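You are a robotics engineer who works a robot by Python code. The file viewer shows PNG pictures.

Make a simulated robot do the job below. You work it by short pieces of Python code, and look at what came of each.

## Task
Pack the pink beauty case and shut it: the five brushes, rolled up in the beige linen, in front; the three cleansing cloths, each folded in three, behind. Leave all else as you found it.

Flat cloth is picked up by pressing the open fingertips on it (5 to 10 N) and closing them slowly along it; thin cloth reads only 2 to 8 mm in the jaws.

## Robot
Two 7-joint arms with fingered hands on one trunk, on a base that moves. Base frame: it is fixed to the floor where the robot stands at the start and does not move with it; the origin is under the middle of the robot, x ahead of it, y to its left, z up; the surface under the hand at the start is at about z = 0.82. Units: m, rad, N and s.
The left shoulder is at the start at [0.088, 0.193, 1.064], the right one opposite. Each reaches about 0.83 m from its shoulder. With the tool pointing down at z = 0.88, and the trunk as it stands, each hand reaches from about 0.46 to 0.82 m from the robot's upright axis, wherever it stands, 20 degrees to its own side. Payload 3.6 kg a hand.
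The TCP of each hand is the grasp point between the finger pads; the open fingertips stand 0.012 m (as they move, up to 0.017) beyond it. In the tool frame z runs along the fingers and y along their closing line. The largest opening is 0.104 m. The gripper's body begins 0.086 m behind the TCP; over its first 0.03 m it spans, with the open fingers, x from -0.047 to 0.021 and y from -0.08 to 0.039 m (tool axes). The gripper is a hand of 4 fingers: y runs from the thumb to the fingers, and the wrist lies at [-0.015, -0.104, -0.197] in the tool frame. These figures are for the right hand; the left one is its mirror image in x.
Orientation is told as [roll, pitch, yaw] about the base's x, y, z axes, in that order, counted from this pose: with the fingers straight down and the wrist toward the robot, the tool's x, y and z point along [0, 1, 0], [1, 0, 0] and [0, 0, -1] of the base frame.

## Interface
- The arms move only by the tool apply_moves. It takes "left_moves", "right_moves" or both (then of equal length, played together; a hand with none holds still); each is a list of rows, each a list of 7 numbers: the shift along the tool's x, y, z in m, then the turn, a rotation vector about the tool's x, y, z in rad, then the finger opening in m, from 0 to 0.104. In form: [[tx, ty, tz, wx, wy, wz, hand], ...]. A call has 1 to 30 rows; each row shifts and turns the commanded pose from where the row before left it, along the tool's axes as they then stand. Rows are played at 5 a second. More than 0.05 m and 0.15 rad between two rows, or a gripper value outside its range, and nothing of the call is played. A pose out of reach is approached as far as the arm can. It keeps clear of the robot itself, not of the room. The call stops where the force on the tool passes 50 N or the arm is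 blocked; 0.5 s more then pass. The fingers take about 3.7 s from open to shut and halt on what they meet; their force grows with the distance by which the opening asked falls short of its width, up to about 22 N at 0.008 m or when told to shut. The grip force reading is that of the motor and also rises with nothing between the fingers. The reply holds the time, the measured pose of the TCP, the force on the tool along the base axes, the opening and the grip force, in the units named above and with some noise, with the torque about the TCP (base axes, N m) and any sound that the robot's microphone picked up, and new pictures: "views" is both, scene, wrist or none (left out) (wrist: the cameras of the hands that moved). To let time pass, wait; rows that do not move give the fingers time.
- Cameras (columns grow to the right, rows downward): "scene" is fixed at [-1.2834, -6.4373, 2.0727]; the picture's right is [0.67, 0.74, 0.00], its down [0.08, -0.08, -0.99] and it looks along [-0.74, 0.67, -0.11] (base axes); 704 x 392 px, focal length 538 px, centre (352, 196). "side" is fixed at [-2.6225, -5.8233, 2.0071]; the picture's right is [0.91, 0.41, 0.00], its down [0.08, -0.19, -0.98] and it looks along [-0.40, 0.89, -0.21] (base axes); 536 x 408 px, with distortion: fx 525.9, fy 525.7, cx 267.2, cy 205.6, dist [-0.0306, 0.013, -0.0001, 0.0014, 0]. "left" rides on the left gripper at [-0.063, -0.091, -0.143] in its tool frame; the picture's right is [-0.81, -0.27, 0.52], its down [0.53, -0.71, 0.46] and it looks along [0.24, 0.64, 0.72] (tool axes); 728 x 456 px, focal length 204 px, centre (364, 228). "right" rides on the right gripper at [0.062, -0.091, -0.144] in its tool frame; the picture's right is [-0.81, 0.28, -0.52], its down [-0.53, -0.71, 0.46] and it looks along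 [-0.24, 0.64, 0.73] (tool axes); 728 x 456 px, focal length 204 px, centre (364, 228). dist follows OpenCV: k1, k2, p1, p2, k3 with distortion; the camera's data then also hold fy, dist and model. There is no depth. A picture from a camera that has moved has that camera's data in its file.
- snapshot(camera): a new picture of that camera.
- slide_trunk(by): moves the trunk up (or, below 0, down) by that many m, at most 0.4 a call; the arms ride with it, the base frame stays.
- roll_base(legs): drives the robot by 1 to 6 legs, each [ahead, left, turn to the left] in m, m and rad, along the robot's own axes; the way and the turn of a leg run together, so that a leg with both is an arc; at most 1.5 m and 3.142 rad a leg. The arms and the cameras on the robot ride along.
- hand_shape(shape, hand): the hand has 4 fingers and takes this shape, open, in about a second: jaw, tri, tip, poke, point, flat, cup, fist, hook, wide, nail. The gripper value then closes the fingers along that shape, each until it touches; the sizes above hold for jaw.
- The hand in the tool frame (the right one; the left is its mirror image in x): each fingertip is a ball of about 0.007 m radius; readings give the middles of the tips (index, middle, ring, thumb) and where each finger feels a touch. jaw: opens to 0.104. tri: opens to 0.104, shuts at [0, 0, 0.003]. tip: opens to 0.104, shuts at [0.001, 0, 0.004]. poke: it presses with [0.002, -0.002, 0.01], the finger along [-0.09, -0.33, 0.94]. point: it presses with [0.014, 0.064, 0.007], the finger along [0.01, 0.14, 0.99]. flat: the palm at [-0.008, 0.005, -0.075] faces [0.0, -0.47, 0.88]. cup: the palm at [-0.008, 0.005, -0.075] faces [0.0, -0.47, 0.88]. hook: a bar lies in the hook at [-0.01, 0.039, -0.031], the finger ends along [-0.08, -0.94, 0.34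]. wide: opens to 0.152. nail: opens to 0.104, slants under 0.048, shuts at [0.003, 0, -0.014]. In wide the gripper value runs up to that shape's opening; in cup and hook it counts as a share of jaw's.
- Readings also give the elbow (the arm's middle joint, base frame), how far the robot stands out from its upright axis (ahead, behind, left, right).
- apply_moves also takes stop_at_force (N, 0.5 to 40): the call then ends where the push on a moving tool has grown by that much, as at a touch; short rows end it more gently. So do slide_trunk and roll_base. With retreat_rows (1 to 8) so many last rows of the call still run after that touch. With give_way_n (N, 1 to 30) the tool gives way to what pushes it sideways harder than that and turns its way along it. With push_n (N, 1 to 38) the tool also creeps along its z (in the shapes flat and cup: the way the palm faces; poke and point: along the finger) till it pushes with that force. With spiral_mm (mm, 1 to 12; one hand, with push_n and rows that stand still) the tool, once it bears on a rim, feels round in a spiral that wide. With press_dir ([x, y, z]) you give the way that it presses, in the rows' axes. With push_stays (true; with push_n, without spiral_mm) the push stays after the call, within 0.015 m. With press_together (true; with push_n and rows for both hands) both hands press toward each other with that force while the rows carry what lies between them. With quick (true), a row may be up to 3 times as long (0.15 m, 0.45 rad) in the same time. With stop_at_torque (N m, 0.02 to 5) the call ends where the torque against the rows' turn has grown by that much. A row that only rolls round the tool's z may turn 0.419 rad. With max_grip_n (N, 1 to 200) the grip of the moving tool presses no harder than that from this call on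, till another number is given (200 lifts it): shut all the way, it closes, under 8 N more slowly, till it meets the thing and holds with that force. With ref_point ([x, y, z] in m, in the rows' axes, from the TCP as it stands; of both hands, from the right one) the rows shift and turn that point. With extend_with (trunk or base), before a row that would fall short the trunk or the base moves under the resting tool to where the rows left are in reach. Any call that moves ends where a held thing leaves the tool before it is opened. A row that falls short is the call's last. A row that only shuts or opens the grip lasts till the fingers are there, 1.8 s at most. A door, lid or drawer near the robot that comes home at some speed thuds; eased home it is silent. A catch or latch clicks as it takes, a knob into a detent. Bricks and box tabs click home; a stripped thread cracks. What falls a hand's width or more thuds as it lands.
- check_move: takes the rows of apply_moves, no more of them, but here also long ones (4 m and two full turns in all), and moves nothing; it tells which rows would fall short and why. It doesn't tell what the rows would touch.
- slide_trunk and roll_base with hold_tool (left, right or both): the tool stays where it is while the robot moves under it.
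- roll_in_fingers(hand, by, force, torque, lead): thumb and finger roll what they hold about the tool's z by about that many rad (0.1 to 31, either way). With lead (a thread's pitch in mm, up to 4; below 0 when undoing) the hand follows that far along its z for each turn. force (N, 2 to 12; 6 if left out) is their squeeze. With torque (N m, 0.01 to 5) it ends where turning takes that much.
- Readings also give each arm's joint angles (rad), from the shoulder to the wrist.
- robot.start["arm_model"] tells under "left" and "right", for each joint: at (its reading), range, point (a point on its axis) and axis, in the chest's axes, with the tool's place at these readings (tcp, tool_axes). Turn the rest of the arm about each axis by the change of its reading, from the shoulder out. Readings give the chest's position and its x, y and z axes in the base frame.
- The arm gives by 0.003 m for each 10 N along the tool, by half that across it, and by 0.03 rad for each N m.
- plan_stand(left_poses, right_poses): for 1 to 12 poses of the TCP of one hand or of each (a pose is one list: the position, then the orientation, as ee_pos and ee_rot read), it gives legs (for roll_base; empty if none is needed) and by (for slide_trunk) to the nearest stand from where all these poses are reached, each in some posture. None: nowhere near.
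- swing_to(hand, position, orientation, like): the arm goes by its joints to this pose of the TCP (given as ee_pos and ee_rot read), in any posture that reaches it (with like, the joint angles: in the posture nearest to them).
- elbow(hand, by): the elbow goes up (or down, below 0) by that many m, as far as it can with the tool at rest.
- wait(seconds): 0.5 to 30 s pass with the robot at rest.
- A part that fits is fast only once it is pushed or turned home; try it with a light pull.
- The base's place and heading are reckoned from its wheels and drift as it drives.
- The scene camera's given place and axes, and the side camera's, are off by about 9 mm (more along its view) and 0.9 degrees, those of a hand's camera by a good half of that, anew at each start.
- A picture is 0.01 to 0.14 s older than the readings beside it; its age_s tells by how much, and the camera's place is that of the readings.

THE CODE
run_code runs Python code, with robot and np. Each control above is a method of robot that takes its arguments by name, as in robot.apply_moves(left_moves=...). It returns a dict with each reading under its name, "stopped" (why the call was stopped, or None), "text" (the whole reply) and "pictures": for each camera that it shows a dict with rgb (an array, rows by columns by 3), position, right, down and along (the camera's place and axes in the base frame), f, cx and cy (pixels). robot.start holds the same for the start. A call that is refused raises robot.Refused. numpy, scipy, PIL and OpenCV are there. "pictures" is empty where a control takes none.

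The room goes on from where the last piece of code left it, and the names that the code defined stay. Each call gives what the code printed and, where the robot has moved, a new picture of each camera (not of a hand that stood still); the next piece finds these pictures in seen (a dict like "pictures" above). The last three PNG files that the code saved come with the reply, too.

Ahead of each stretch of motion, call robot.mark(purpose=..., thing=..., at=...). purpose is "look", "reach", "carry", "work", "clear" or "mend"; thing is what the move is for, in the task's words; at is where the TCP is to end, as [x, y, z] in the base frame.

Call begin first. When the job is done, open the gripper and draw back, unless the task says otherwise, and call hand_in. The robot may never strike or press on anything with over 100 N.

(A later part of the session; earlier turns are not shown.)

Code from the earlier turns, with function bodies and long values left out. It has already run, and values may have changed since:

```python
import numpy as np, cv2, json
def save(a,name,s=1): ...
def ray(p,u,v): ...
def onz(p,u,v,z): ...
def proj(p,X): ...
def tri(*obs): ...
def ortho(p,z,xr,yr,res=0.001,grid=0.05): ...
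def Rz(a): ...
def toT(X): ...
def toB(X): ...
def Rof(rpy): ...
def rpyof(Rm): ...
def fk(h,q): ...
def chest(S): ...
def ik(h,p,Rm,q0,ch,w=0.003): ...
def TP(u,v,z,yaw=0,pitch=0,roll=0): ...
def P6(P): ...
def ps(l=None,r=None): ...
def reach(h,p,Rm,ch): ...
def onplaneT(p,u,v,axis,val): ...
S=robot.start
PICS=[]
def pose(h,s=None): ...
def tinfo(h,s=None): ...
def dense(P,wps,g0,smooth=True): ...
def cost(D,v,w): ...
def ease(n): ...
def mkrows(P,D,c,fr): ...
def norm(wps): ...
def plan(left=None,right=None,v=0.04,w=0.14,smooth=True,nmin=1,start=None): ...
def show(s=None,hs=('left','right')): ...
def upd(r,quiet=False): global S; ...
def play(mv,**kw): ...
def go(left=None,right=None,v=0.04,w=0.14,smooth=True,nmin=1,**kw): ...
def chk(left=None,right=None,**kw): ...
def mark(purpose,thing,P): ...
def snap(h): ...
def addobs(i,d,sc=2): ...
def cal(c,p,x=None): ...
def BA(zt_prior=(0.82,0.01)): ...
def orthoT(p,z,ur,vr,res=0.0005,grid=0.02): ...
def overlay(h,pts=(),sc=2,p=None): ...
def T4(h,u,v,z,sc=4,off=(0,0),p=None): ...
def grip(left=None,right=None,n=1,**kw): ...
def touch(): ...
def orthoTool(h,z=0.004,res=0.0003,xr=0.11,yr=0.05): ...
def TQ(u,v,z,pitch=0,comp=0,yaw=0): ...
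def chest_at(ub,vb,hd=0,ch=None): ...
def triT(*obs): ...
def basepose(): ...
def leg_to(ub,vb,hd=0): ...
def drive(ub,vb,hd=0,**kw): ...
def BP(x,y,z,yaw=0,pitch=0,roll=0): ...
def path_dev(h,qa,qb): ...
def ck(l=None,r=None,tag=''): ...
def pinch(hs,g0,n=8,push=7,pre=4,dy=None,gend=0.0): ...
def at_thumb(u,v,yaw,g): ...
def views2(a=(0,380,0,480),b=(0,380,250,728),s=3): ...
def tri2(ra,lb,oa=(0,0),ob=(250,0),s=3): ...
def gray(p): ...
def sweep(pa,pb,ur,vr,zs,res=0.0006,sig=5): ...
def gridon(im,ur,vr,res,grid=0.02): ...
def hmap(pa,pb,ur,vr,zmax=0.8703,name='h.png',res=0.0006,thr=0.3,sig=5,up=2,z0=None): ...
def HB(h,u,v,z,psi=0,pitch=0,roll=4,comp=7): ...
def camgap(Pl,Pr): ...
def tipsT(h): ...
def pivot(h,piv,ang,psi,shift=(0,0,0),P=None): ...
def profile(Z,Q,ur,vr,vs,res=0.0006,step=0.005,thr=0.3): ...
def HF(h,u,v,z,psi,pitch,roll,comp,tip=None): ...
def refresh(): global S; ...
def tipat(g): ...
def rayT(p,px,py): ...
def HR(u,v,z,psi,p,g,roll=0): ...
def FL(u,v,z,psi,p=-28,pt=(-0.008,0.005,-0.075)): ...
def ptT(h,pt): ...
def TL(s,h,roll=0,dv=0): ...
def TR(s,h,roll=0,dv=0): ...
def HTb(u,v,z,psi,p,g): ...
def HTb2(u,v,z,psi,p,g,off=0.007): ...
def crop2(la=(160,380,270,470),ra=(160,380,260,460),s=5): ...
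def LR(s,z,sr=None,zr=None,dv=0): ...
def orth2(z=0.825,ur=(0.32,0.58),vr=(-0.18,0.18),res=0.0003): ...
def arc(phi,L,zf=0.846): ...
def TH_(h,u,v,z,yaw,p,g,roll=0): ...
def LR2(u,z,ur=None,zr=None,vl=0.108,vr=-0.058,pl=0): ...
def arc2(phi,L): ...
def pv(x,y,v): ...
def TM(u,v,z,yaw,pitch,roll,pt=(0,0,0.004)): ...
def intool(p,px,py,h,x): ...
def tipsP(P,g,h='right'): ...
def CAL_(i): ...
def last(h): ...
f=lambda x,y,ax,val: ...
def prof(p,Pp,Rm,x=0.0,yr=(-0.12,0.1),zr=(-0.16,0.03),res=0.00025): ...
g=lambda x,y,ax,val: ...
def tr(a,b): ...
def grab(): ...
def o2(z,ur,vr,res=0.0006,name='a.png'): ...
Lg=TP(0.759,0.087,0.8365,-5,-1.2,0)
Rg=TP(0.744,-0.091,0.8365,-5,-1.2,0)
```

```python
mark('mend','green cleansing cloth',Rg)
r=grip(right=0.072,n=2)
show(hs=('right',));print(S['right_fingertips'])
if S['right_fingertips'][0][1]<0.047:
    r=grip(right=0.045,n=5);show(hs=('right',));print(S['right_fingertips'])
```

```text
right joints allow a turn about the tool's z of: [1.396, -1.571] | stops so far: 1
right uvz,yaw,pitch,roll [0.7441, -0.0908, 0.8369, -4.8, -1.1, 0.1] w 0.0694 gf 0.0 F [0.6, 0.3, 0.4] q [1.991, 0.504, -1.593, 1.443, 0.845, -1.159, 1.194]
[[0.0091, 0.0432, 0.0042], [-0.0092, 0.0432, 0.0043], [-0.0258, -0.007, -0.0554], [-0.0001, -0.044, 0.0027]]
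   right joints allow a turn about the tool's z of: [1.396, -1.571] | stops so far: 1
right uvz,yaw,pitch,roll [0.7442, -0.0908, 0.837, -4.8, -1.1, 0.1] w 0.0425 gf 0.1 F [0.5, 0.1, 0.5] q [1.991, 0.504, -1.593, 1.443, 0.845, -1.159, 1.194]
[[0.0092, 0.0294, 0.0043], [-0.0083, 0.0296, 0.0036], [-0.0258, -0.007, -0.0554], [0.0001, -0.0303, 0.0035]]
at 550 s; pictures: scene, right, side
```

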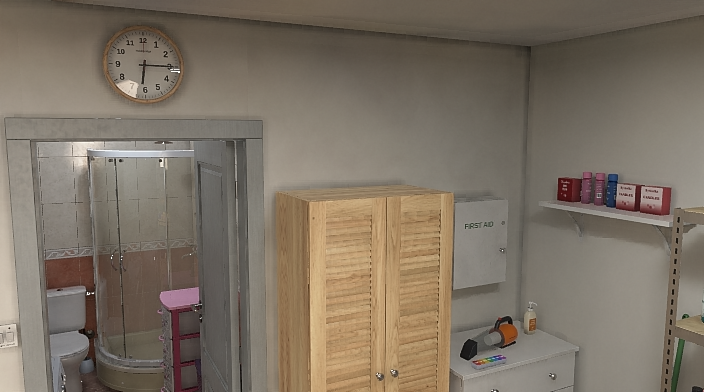

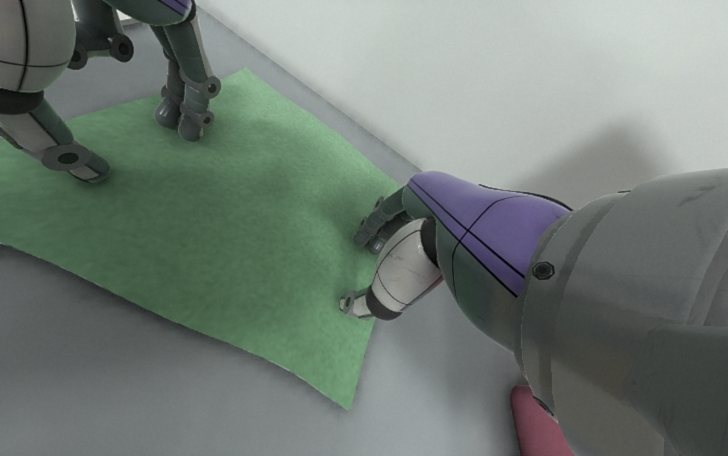

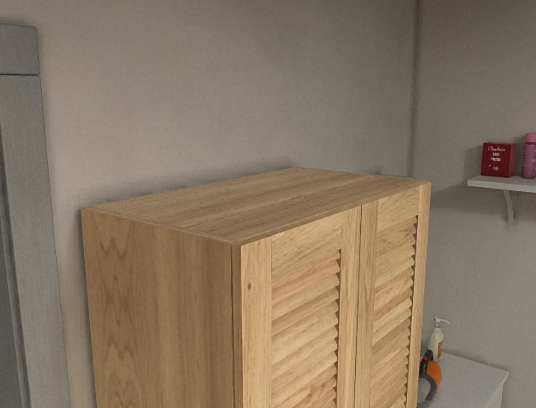

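```python
grab();snap('left');o2(0.823,(0.62,0.98),(-0.18,0.18),0.0005)
```

```text
at 550 s; pictures: a.png
```

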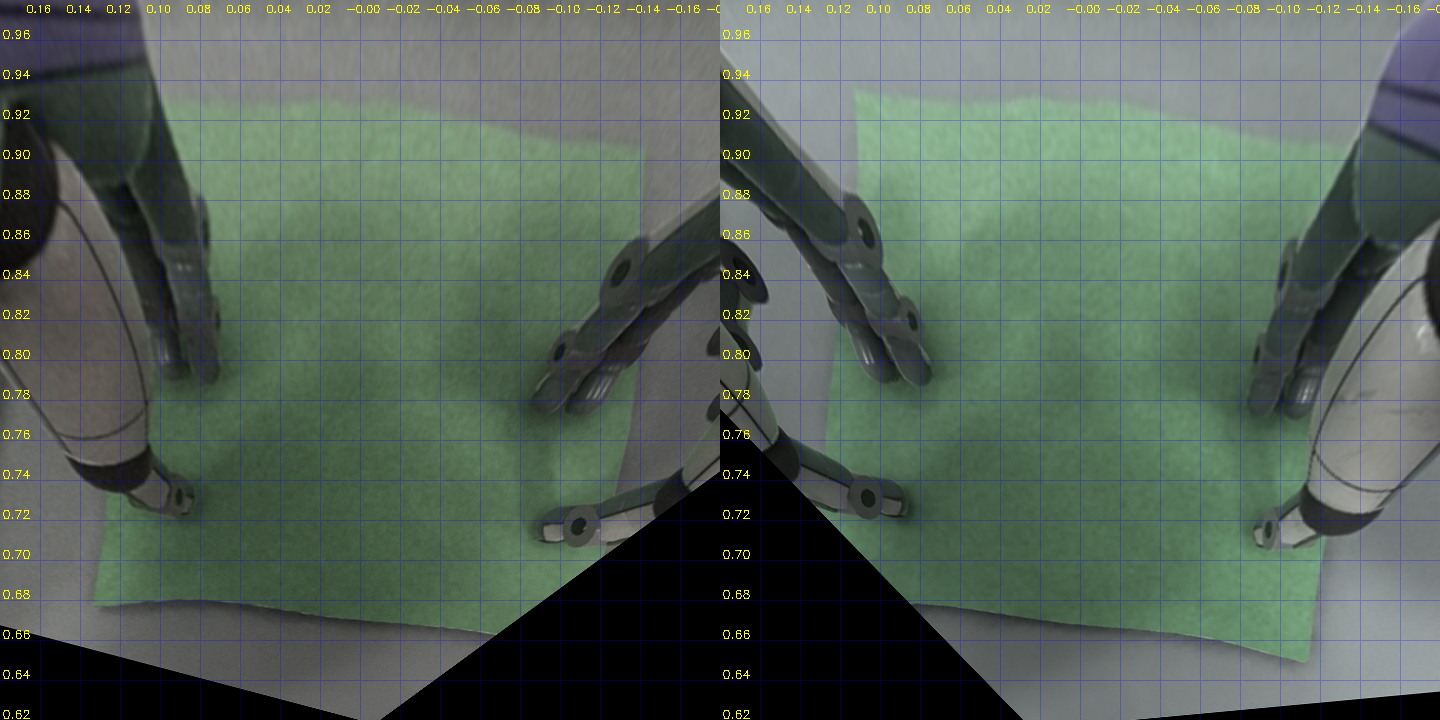

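```python
Lg=TP(0.761,0.087,0.8375,-6,-1.2,0);Rg=TP(0.738,-0.091,0.8375,-6,-1.2,0)
mark('reach','green cleansing cloth',Lg)
r=go(left=[(TP(0.76,0.087,0.839,-5.5,-1.2,0),0.045),(Lg,0.045)],right=[(TP(0.741,-0.091,0.8395,-5.5,-1.2,0),0.045),(Rg,0.045)],nmin=3)
r=pinch(('left','right'),0.045,n=8,push=6.5,pre=4)
show();touch()
o2(0.826,(0.62,0.98),(-0.18,0.18),0.0005)
```

```text
left joints allow a turn about the tool's z of: [1.222, -1.047] | right joints allow a turn about the tool's z of: [1.396, -1.745] | stops so far: 1
   left joints allow a turn about the tool's z of: [1.222, -1.047] | right joints allow a turn about the tool's z of: [1.396, -1.745] | stops so far: 1
left uvz,yaw,pitch,roll [0.7614, 0.0868, 0.8335, -6.1, -1.6, 0.1] w 0.0078 gf 21.9 F [0.7, 0.9, 6.4] q [1.63, 0.374, -0.976, 1.337, 0.602, -1.265, 0.663]
right uvz,yaw,pitch,roll [0.7385, -0.0912, 0.8337, -6.5, -1.8, 0.1] w 0.0086 gf 21.9 F [0.5, -0.3, 7.3] q [2.0, 0.51, -1.62, 1.478, 0.819, -1.173, 1.262]
left touch None tips [[-0.009, 0.011, 0.0043], [0.0087, 0.0096, 0.0031], [0.0259, -0.0042, -0.066], [-0.0019, -0.0048, 0.0002]]
right touch None tips [[0.0095, 0.0128, 0.004], [-0.0088, 0.0102, 0.0026], [-0.0249, -0.004, -0.0649], [0.0014, -0.0068, 0.0013]]
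at 556 s; pictures: scene, right, left, side, a.png
```

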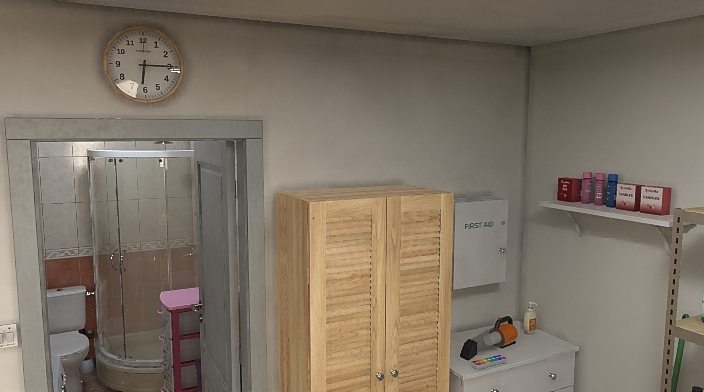

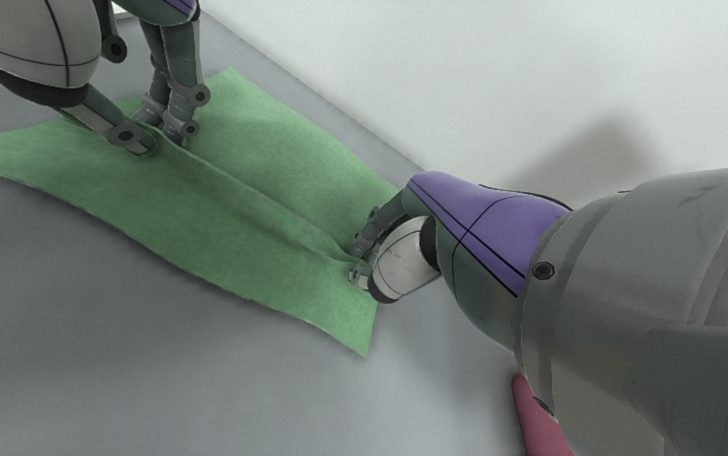

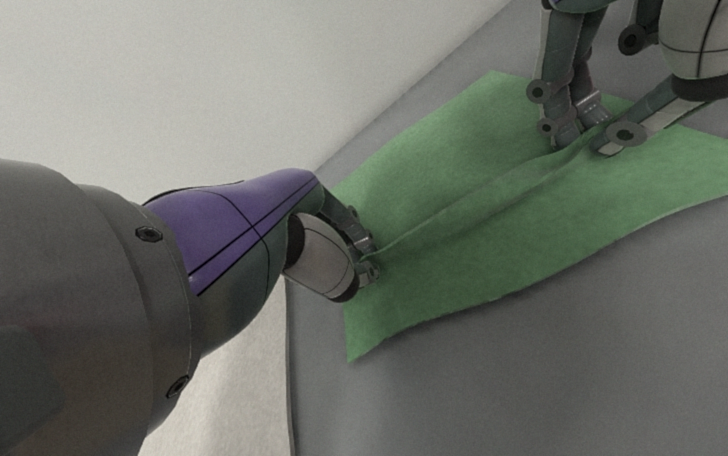

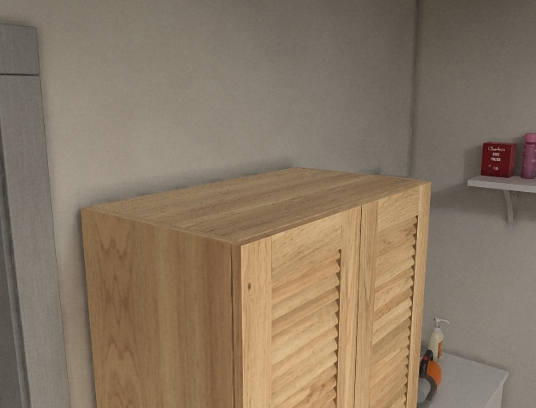

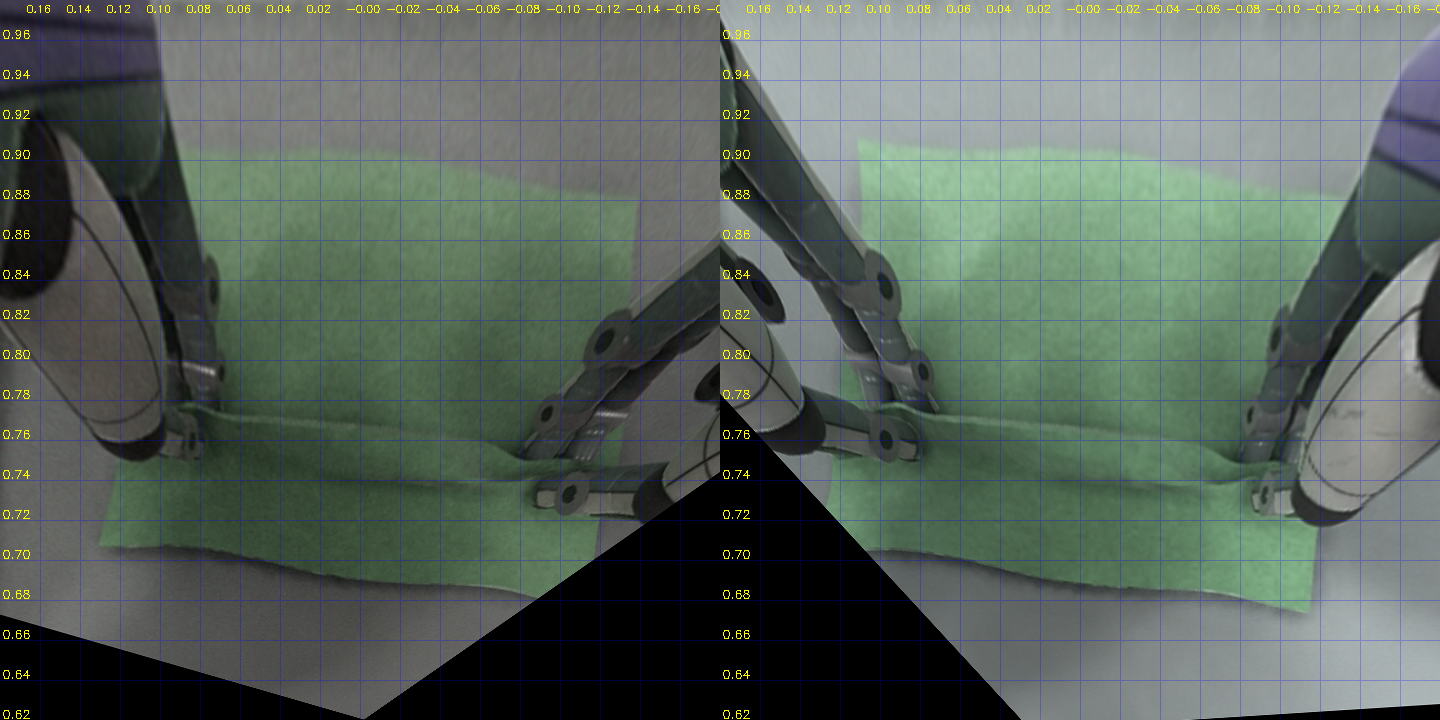

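```python
def PAIR(u,v,z,pitch=0,psi=0,sep=0.18,roll=0,toe=0):
    "poses of both hands holding a line of length sep centred at (u,v,z), turned by psi"
    d=Rz(np.radians(psi))@[0,sep/2,0]
    return TP(u+d[0],v+d[1],z,psi+toe,pitch,-roll),TP(u-d[0],v-d[1],z,psi-toe,pitch,roll)
def gop(ws,g=0.0,**kw):
    gs=g if isinstance(g,(list,tuple)) else [g]*len(ws)
    return go(left=[(w[0],x) for w,x in zip(ws,gs)],right=[(w[1],x) for w,x in zip(ws,gs)],**kw)
def ckp(ws,tag=''): ck(l=[w[0] for w in ws],r=[w[1] for w in ws],tag=tag)
ws=[PAIR(0.748,-0.002,0.88,-1.5,-6.5,0.18),PAIR(0.73,-0.002,0.97,-4,-3,0.181),PAIR(0.68,-0.002,1.04,-8,0,0.181)]
ckp(ws);ckp(ws+[PAIR(0.63,0,1.105,-12,0,0.181)],'hi');ckp(ws+[PAIR(0.63,0,1.105,0,0,0.181)],'hi0')
print(camgap(*ws[-1]))
```

```text
| every row is in reach
hi | every row is in reach
hi0 | every row is in reach
0.056008927859761776
at 556 s; pictures: scene, side
```

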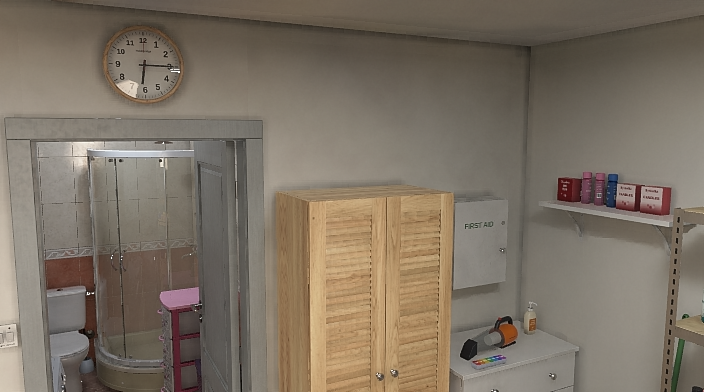

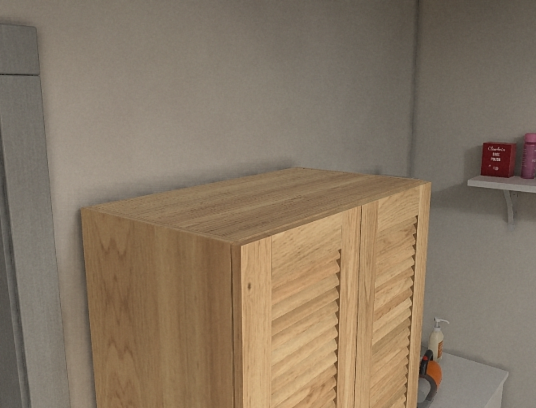

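```python
ws=[PAIR(0.748,-0.002,0.88,-1.5,-6.5,0.18),PAIR(0.735,-0.002,0.96,-2,-3,0.181),PAIR(0.70,-0.002,1.02,0,0,0.181)]
mark('work','green cleansing cloth',ws[-1][1])
r=gop(ws,v=0.022,views='wrist')
show()
crop2(la=(80,456,280,728),ra=(80,456,0,448),s=3)
```

```text
left joints allow a turn about the tool's z of: [1.92, -1.571] | right joints allow a turn about the tool's z of: [1.745, -1.92] | stops so far: 1
left uvz,yaw,pitch,roll [0.7009, 0.0881, 1.0163, -0.2, 0.4, 0.3] w 0.0051 gf 21.6 F [-1.0, 0.6, -0.2] q [1.895, 0.387, -0.853, 1.599, 0.759, -1.794, 0.806]
right uvz,yaw,pitch,roll [0.7005, -0.0916, 1.0175, 0.3, 0.4, 0.1] w 0.007 gf 21.6 F [0.3, 0.2, -0.3] q [2.3, 0.59, -1.456, 1.611, 1.175, -1.431, 1.021]
at 559 s; pictures: scene, right, left, side, a.png, b.png
```

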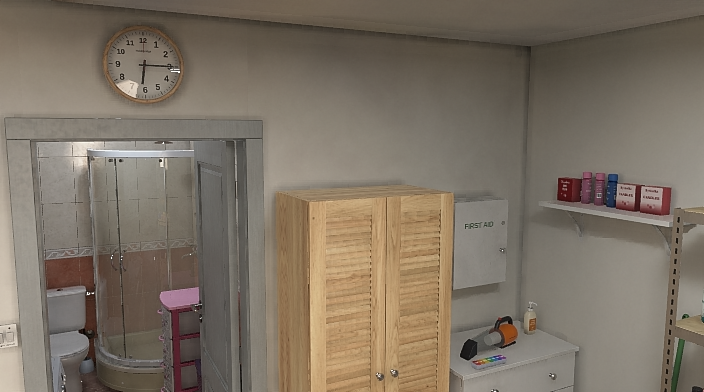

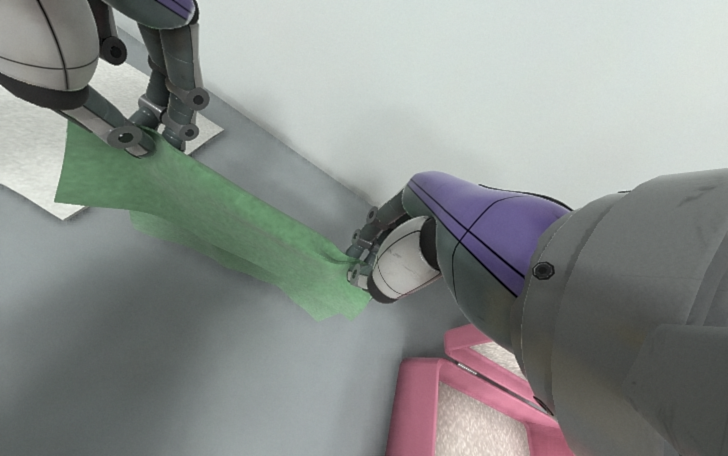

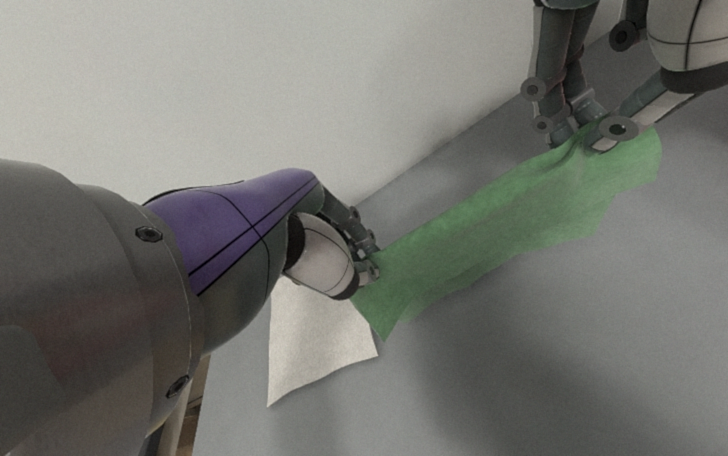

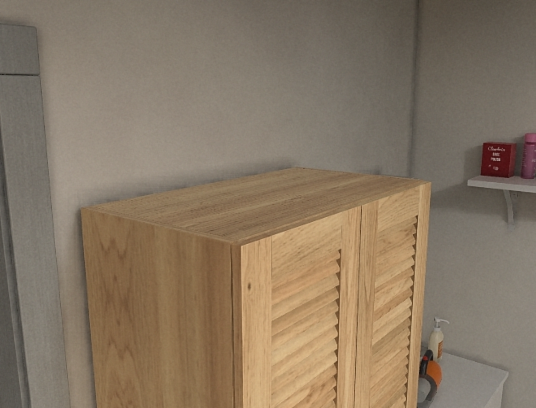

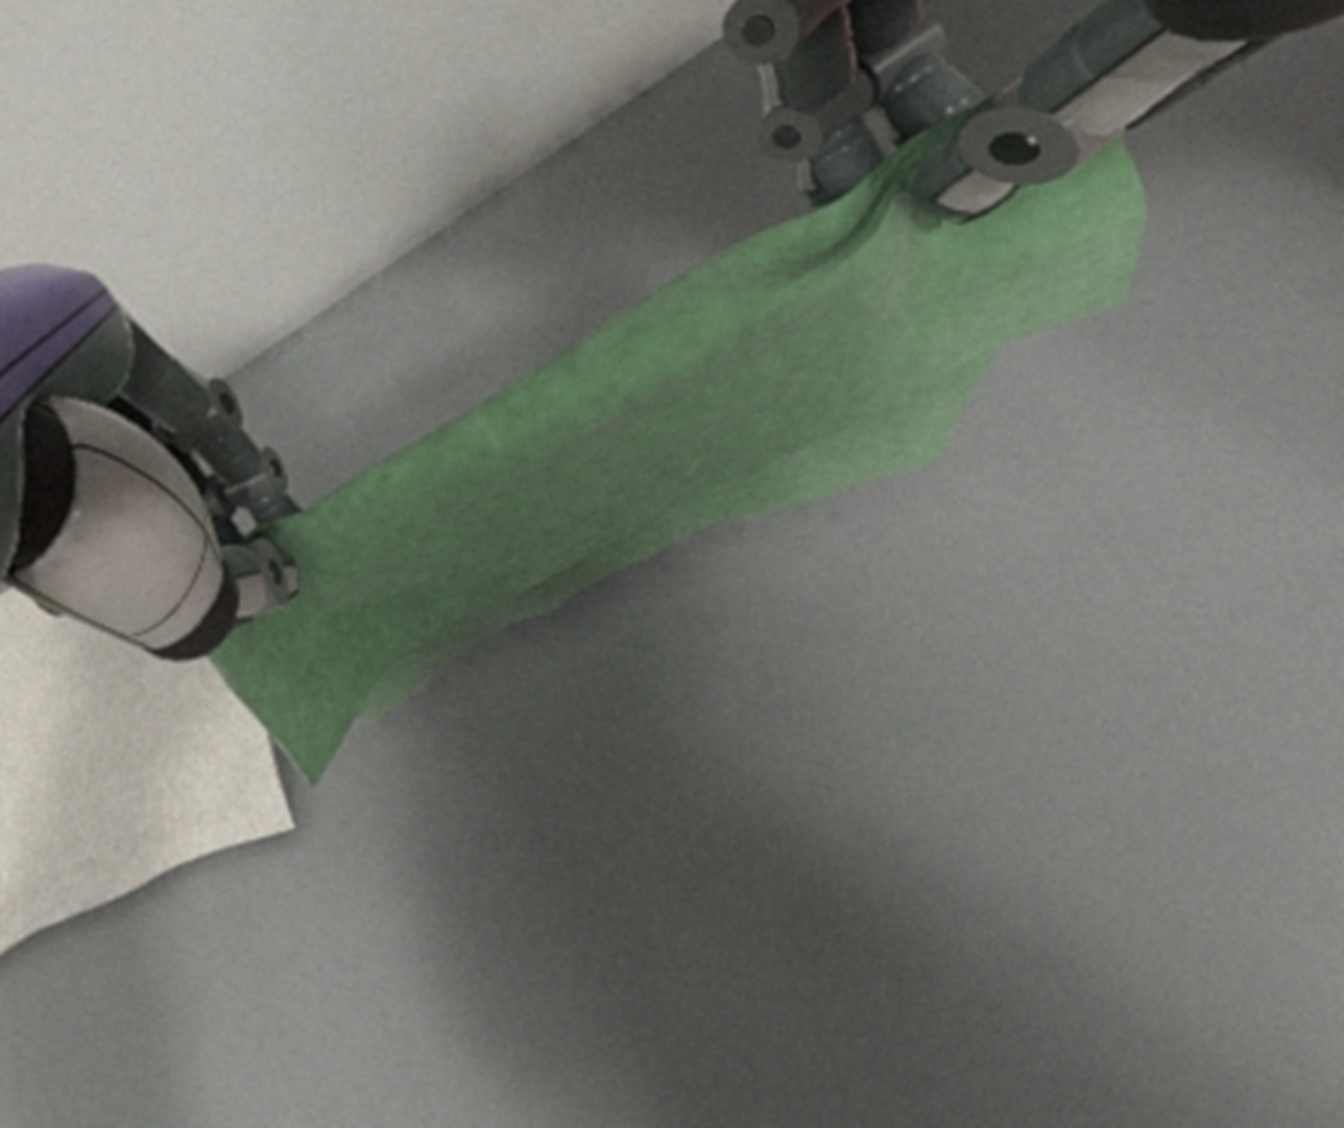

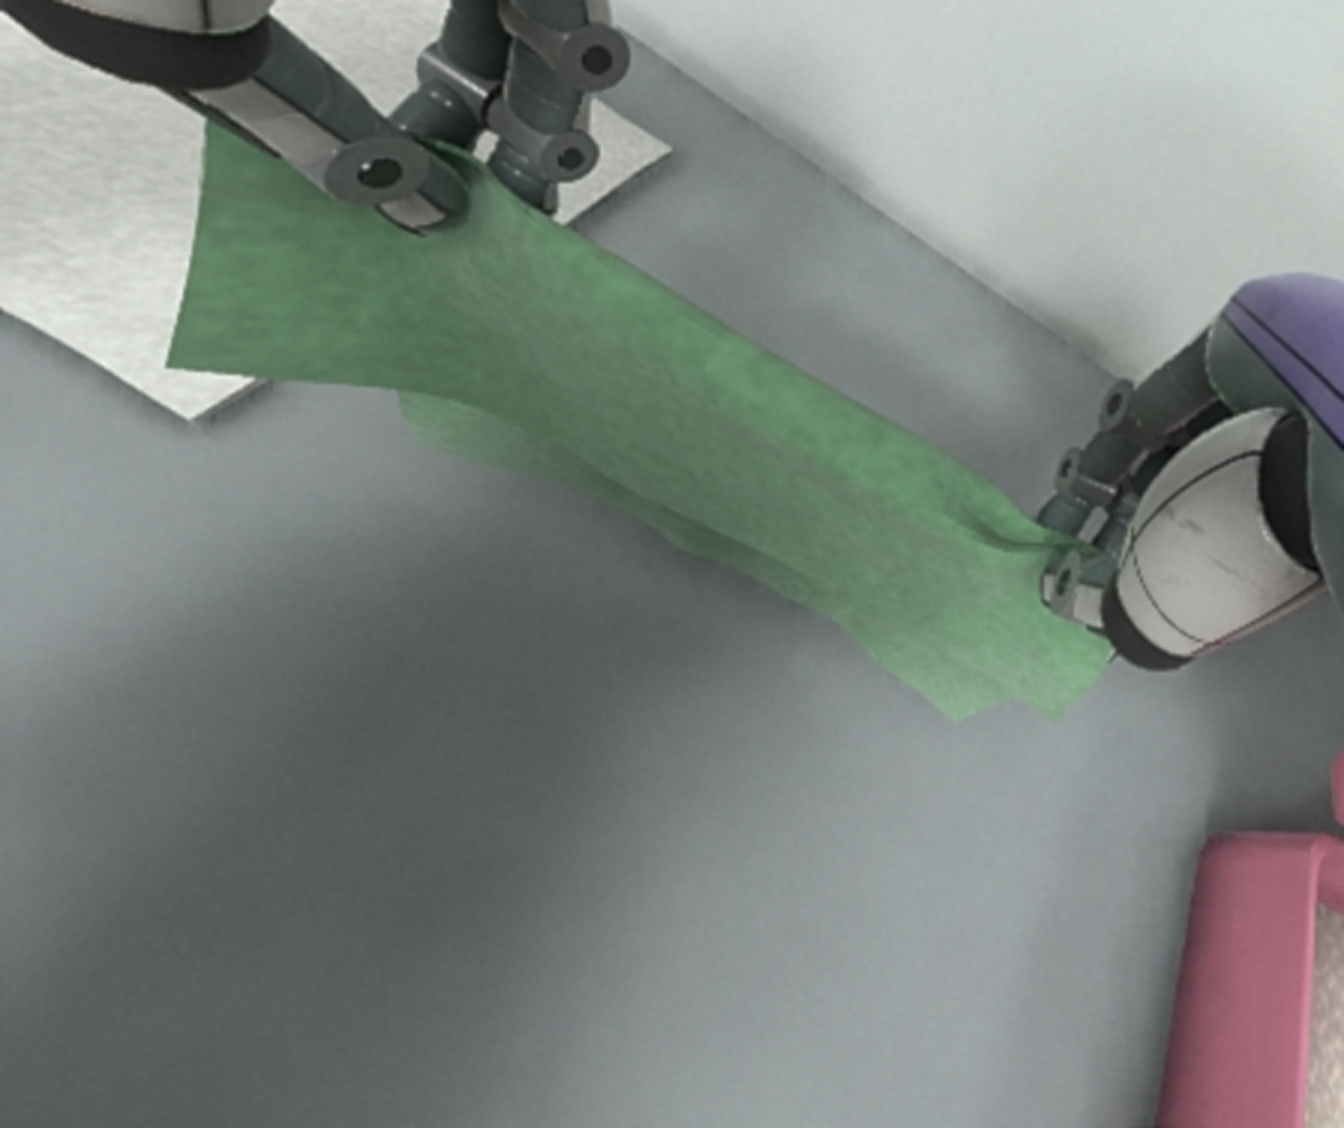

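```python
def t2(l,r,ol=(280,80),orr=(0,80),s=3):
    X,e=tri((last('left'),l[0]/s+ol[0],l[1]/s+ol[1]),(last('right'),r[0]/s+orr[0],r[1]/s+orr[1]));return toT(X).round(4).tolist(),round(e[0],4)
print('BL',t2((315,783),(167,367)));print('BR',t2((1127,298),(1058,722)));print('AR',t2((938,460),(957,720)));print('AL',t2((370,725),(410,435)));print('Amid',t2((550,610),(685,548)))
print(tipsT('left'),tipsT('right'))
```

```text
BL ([0.6543, 0.1127, 0.9653], 0.0007)
BR ([0.6756, -0.1278, 0.9569], 0.0007)
AR ([0.6857, -0.121, 0.8583], 0.0004)
AL ([0.6874, 0.1194, 0.8726], 0.0007)
Amid ([0.7042, 0.0256, 0.8443], 0.0001)
[[0.7119 0.0789 1.0118]
 [0.71   0.0969 1.0129]
 [0.6973 0.1137 1.0825]
 [0.6976 0.0861 1.0147]] [[ 0.711  -0.0811  1.0134]
 [ 0.7108 -0.0991  1.0145]
 [ 0.6971 -0.1166  1.0824]
 [ 0.6934 -0.0881  1.0168]]
at 559 s; pictures: none, as the robot has not moved
```

```python
w=PAIR(0.652,0.005,1.108,-5,0,0.181)
mark('carry','green cleansing cloth',TP(0.595,-0.473,1.108))
r=gop([w],v=0.025)
show()
r=drive(0.02,-0.472,0)
show();print(S['text'])
```

```text
left joints allow a turn about the tool's z of: [2.094, -1.92] | right joints allow a turn about the tool's z of: [1.92, -2.269] | stops so far: 1
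left uvz,yaw,pitch,roll [0.6517, 0.0957, 1.1081, 0.2, -4.8, -0.1] w 0.0051 gf 22.0 F [-0.7, 0.2, -0.3] q [2.164, 0.518, -0.974, 1.77, 1.005, -1.85, 0.991]
right uvz,yaw,pitch,roll [0.6515, -0.0854, 1.1072, 0.1, -4.8, -0.2] w 0.007 gf 22.1 F [0.6, 0.3, -0.3] q [2.452, 0.623, -1.37, 1.772, 1.236, -1.59, 1.107]
   stops so far: 1
base [ 0.0294 -0.4909  0.6615]
left uvz,yaw,pitch,roll [0.6004, -0.3915, 1.1077, 0.8, -4.7, -0.2] w 0.0051 gf 22.2 F [-0.2, 0.5, -0.2] q [2.162, 0.517, -0.974, 1.77, 1.005, -1.85, 0.991]
right uvz,yaw,pitch,roll [0.6022, -0.5725, 1.107, 0.8, -4.8, -0.2] w 0.007 gf 21.4 F [-0.1, 0.2, 0.3] q [2.452, 0.623, -1.37, 1.772, 1.237, -1.592, 1.107]
time_s: 566.0
left_ee_pos: [0.4777, -0.5344, 1.1077]
left_ee_rot: [-0.003, -0.082, -0.25]
left_wrist_force: [-0.1, 0.5, -0.2]
left_moment: [-0.07, -0.02, -0.04]
left_gripper_width: 0.0051
left_grasp_force: 22.2
left_shape: tri
left_fingertips: [[-0.0092, 0.011, 0.0044], [0.0088, 0.0091, 0.0034], [0.0259, -0.0042, -0.066], [-0.0021, -0.0033, 0.0016]]
left_joint angles: [2.162, 0.517, -0.974, 1.77, 1.005, -1.85, 0.991]
left_elbow: [0.334, -0.254, 1.131]
right_ee_pos: [0.4323, -0.7096, 1.107]
right_ee_rot: [-0.003, -0.084, -0.25]
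right_wrist_force: [-0.1, 0.2, 0.3]
right_moment: [0.03, 0.04, -0.02]
right_gripper_width: 0.007
right_grasp_force: 21.4
right_shape: tri
right_fingertips: [[0.0104, 0.0105, 0.004], [-0.0076, 0.0102, 0.0029], [-0.0249, -0.004, -0.0649], [0.0035, -0.0071, 0.0008]]
right_joint angles: [2.452, 0.623, -1.37, 1.772, 1.237, -1.592, 1.107]
right_elbow: [0.138, -0.903, 1.196]
trunk travel left (down, up): [-0.338, 0.198]
robot x, y, heading: [-0.0995, -0.4816, -0.252]
stands out: [0.62, 0.28, 0.4, 0.42]
chest position: [-0.0371, -0.4941, 1.1171]
chest axes: [[0.8184, -0.2124, -0.534], [0.251, 0.968, -0.0003], [0.517, -0.1338, 0.8455]]
stops so far: 1
at 566 s; pictures: scene, right, left, side
```

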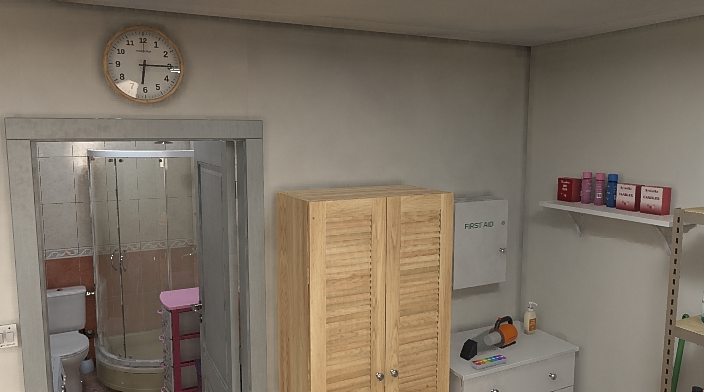

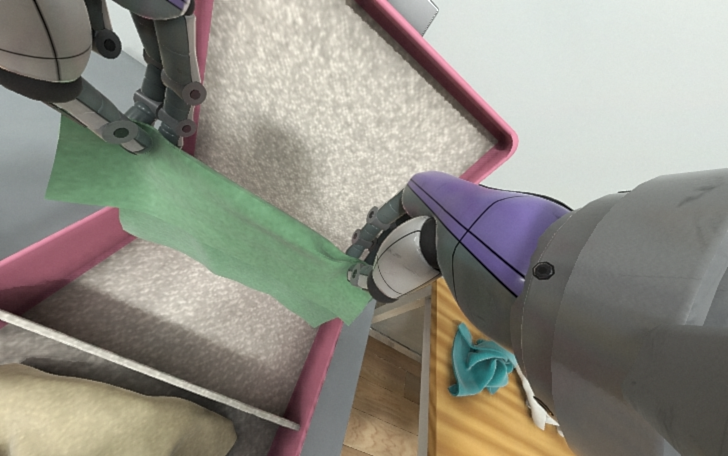

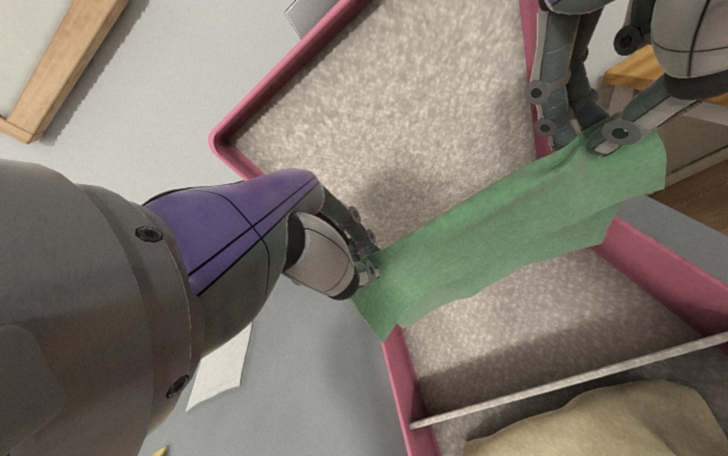

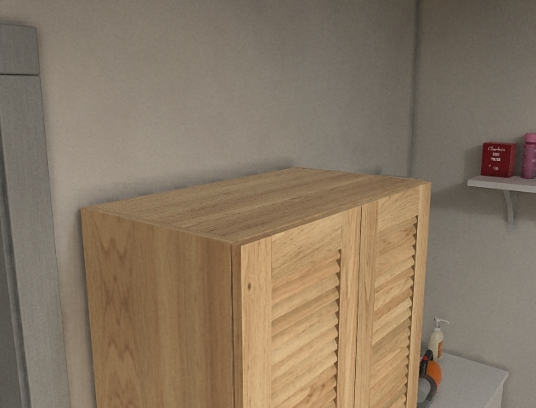

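```python
snap('left');snap('right')
o2(0.901,(0.40,0.76),(-0.68,-0.28),0.0005)
crop2(la=(80,456,280,728),ra=(80,456,0,448),s=3)
o2(0.901,(0.40,0.76),(-0.68,-0.28),0.0005,'c.png')
```

```text
at 568 s; pictures: a.png, b.png, c.png
```

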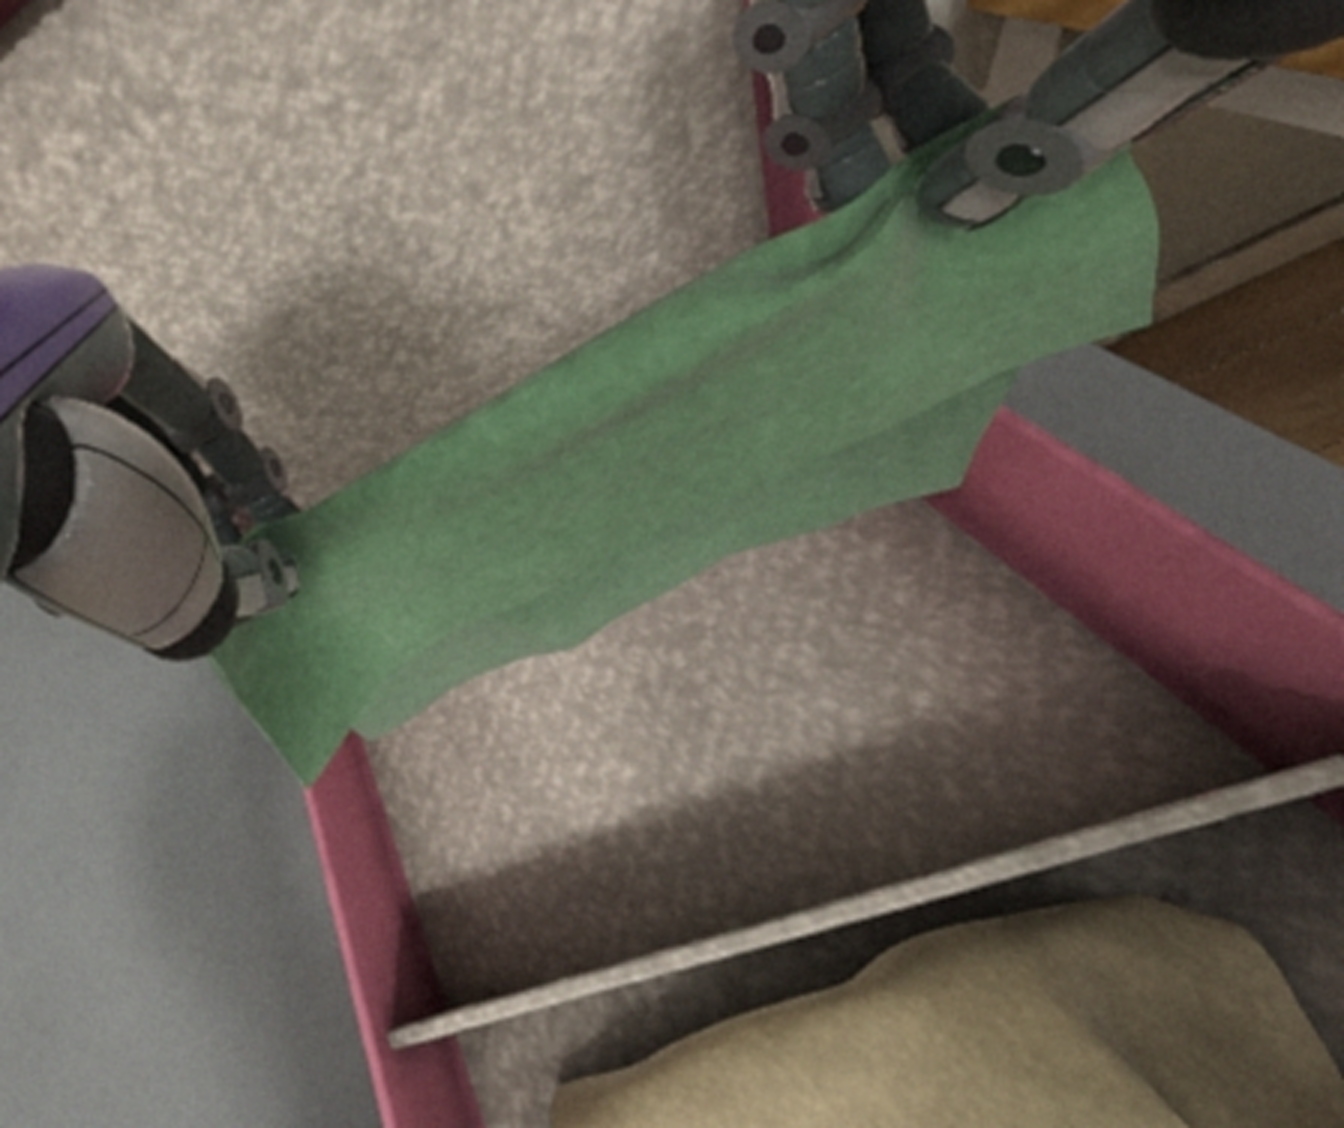

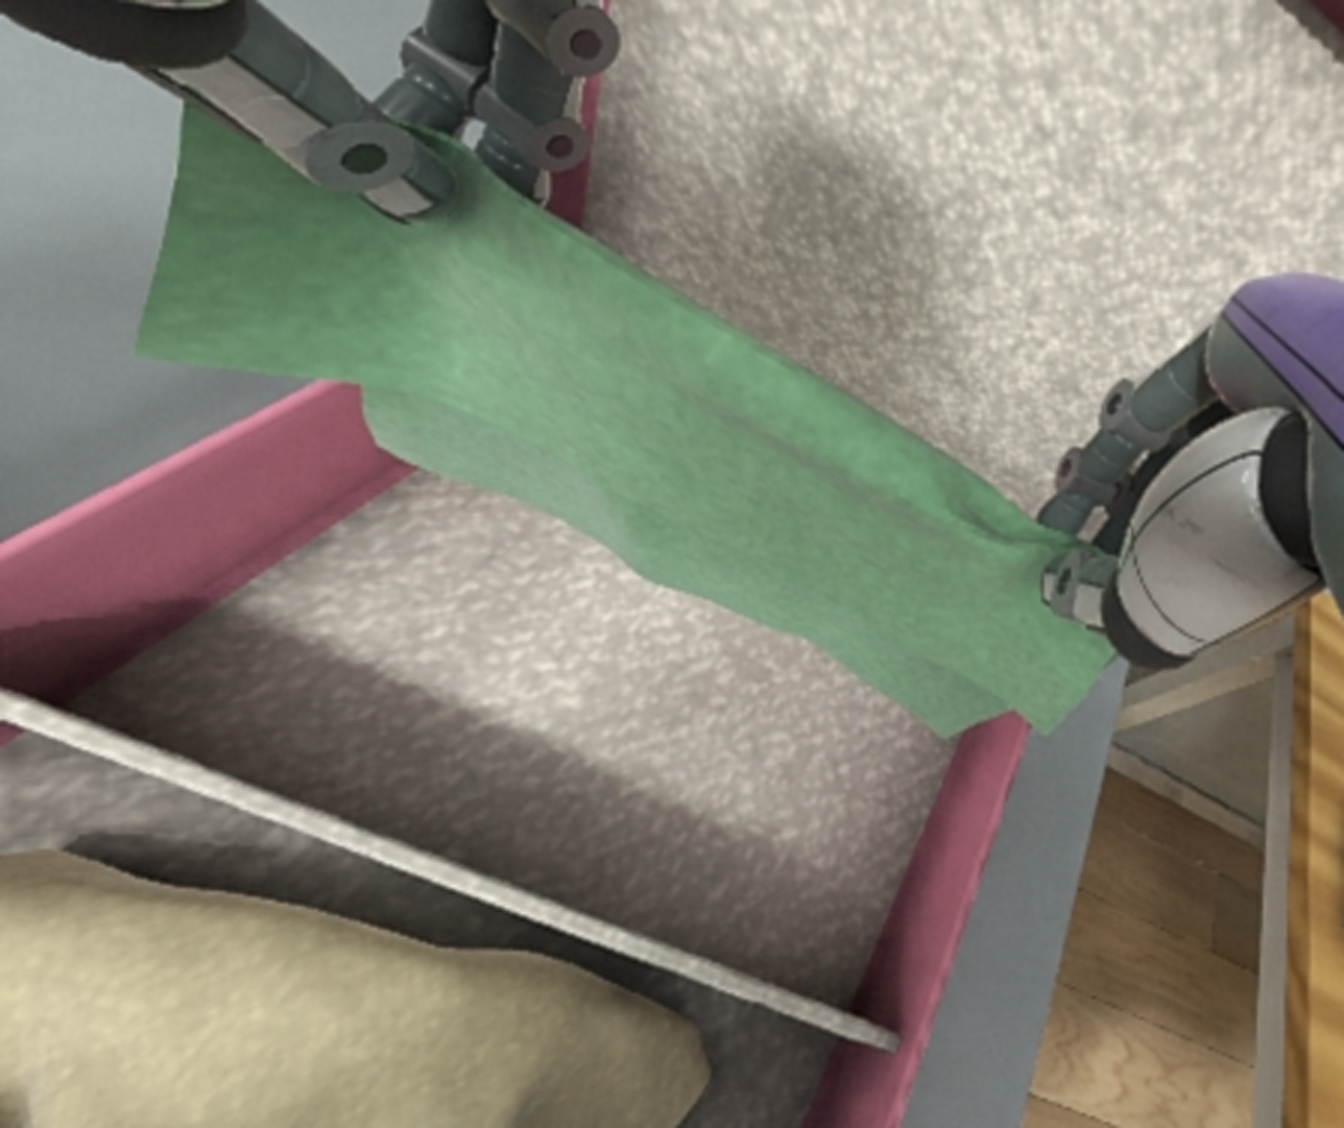

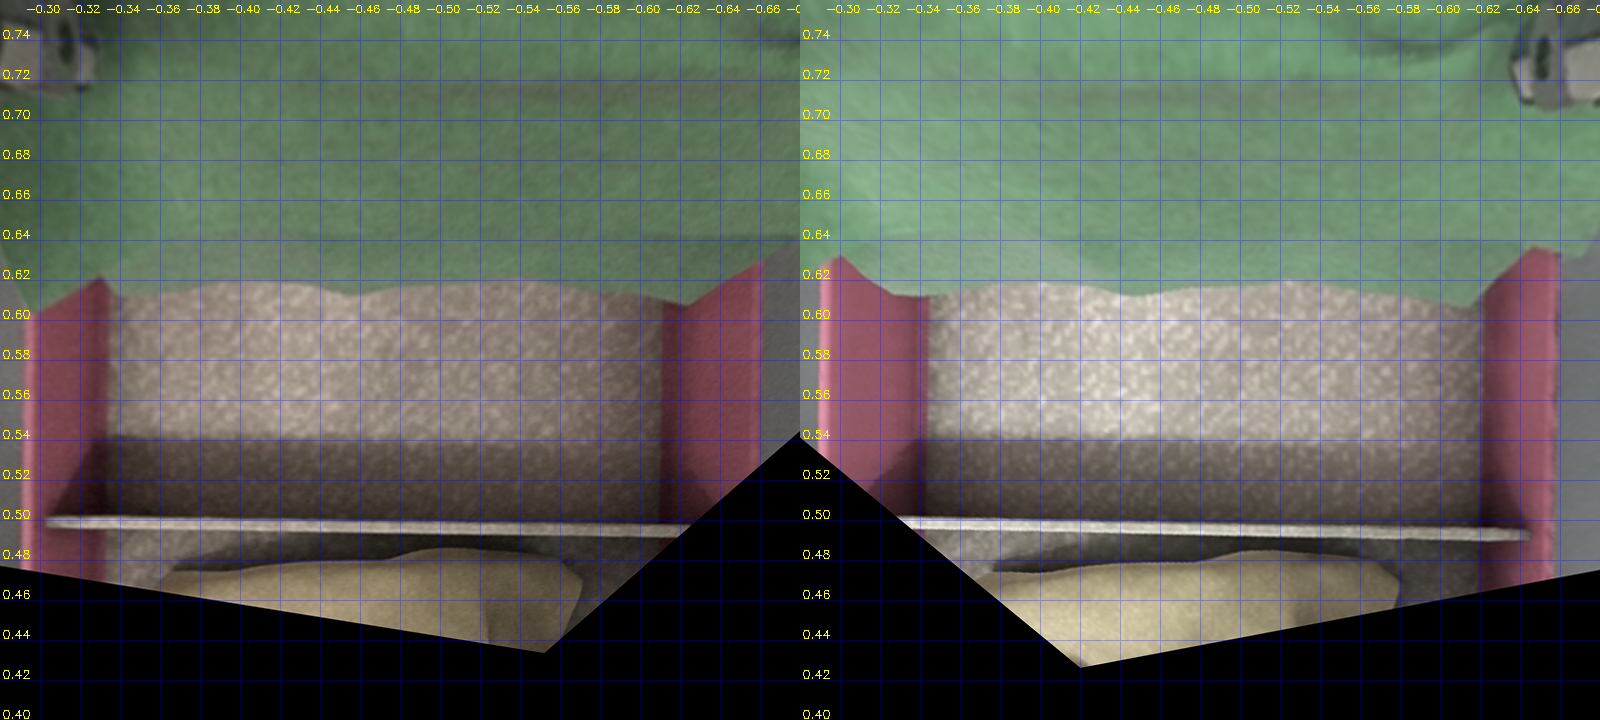

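```python
print('BL',t2((310,787),(135,355)));print('BR',t2((1150,323),(1045,735)));print('AR',t2((962,487),(945,737)));print('AL',t2((370,740),(378,443)));print('Amid',t2((575,647),(645,578)))
print('Bmid',t2((790,465),(880,640)))
vc=-0.474
ws=[PAIR(0.565,vc,1.02,-5,-1,0.181),PAIR(0.565,vc,0.995,-8,-1,0.181),PAIR(0.61,vc,0.965,-12,-1,0.181),PAIR(0.665,vc,0.915,-20,-1,0.181),PAIR(0.61,vc,0.90,-18,-1,0.181),PAIR(0.565,vc,0.85,-12,-1,0.181)]
ckp(ws)
```

```text
BL ([0.5571, -0.3677, 1.0545], 0.0006)
BR ([0.5752, -0.6037, 1.0505], 0.0011)
AR ([0.5916, -0.5998, 0.9507], 0.0)
AL ([0.5939, -0.3587, 0.96], 0.0002)
Amid ([0.5958, -0.4562, 0.9522], 0.0002)
Bmid ([0.5982, -0.5456, 1.0071], 0.0035)
 | every row is in reach
at 568 s; pictures: scene, side
```

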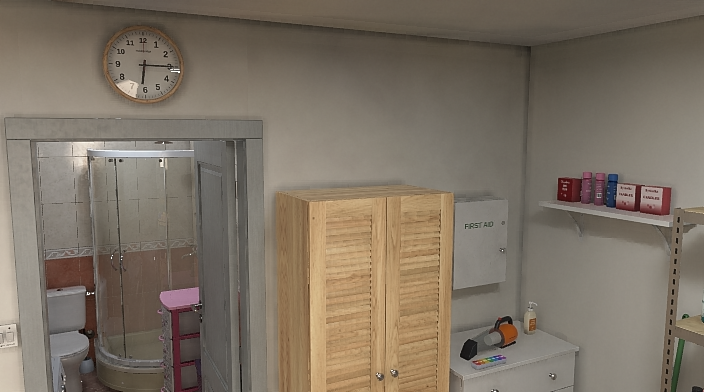

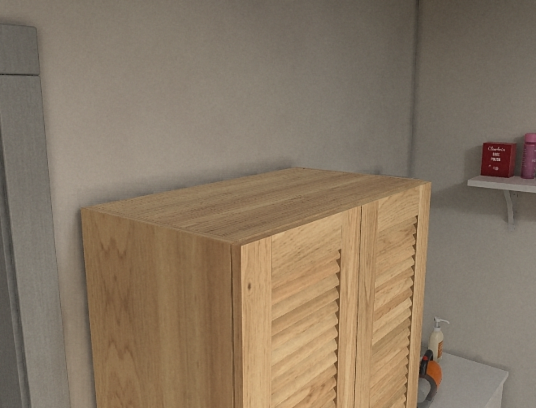

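```python
ws=[PAIR(0.565,vc,1.03,-8,-1,0.181),PAIR(0.556,vc,0.987,-10,-1,0.181)]
mark('work','green cleansing cloth',TP(0.566,vc,0.85))
r=gop(ws,v=0.022)
ws=[PAIR(0.568,vc,0.974,-11,-1,0.181),PAIR(0.602,vc,0.946,-16,-1,0.181),PAIR(0.642,vc,0.908,-23,-1,0.181),PAIR(0.662,vc,0.89,-25,-1,0.181)]
r=gop(ws,v=0.012,views='wrist')
show()
crop2(la=(80,456,280,728),ra=(80,456,0,448),s=3)
o2(0.83,(0.48,0.74),(-0.66,-0.29),0.0005,'c.png')
```

```text
left joints allow a turn about the tool's z of: [4.014, -2.269] | right joints allow a turn about the tool's z of: [1.745, -4.014] | stops so far: 1
   left joints allow a turn about the tool's z of: [1.047, -2.094] | right joints allow a turn about the tool's z of: [1.92, -1.047] | stops so far: 1
left uvz,yaw,pitch,roll [0.6633, -0.3834, 0.8899, -0.9, -25.0, 0.2] w 0.0051 gf 21.3 F [-0.6, -0.2, -0.1] q [1.698, 0.691, -1.295, 1.916, 0.244, -1.244, 1.265]
right uvz,yaw,pitch,roll [0.6602, -0.5641, 0.8898, -0.9, -24.6, 0.1] w 0.007 gf 21.9 F [0.1, 0.7, 0.3] q [2.007, 0.649, -1.681, 1.915, 0.318, -1.271, 1.571]
at 573 s; pictures: scene, right, left, side, a.png, b.png, c.png
```

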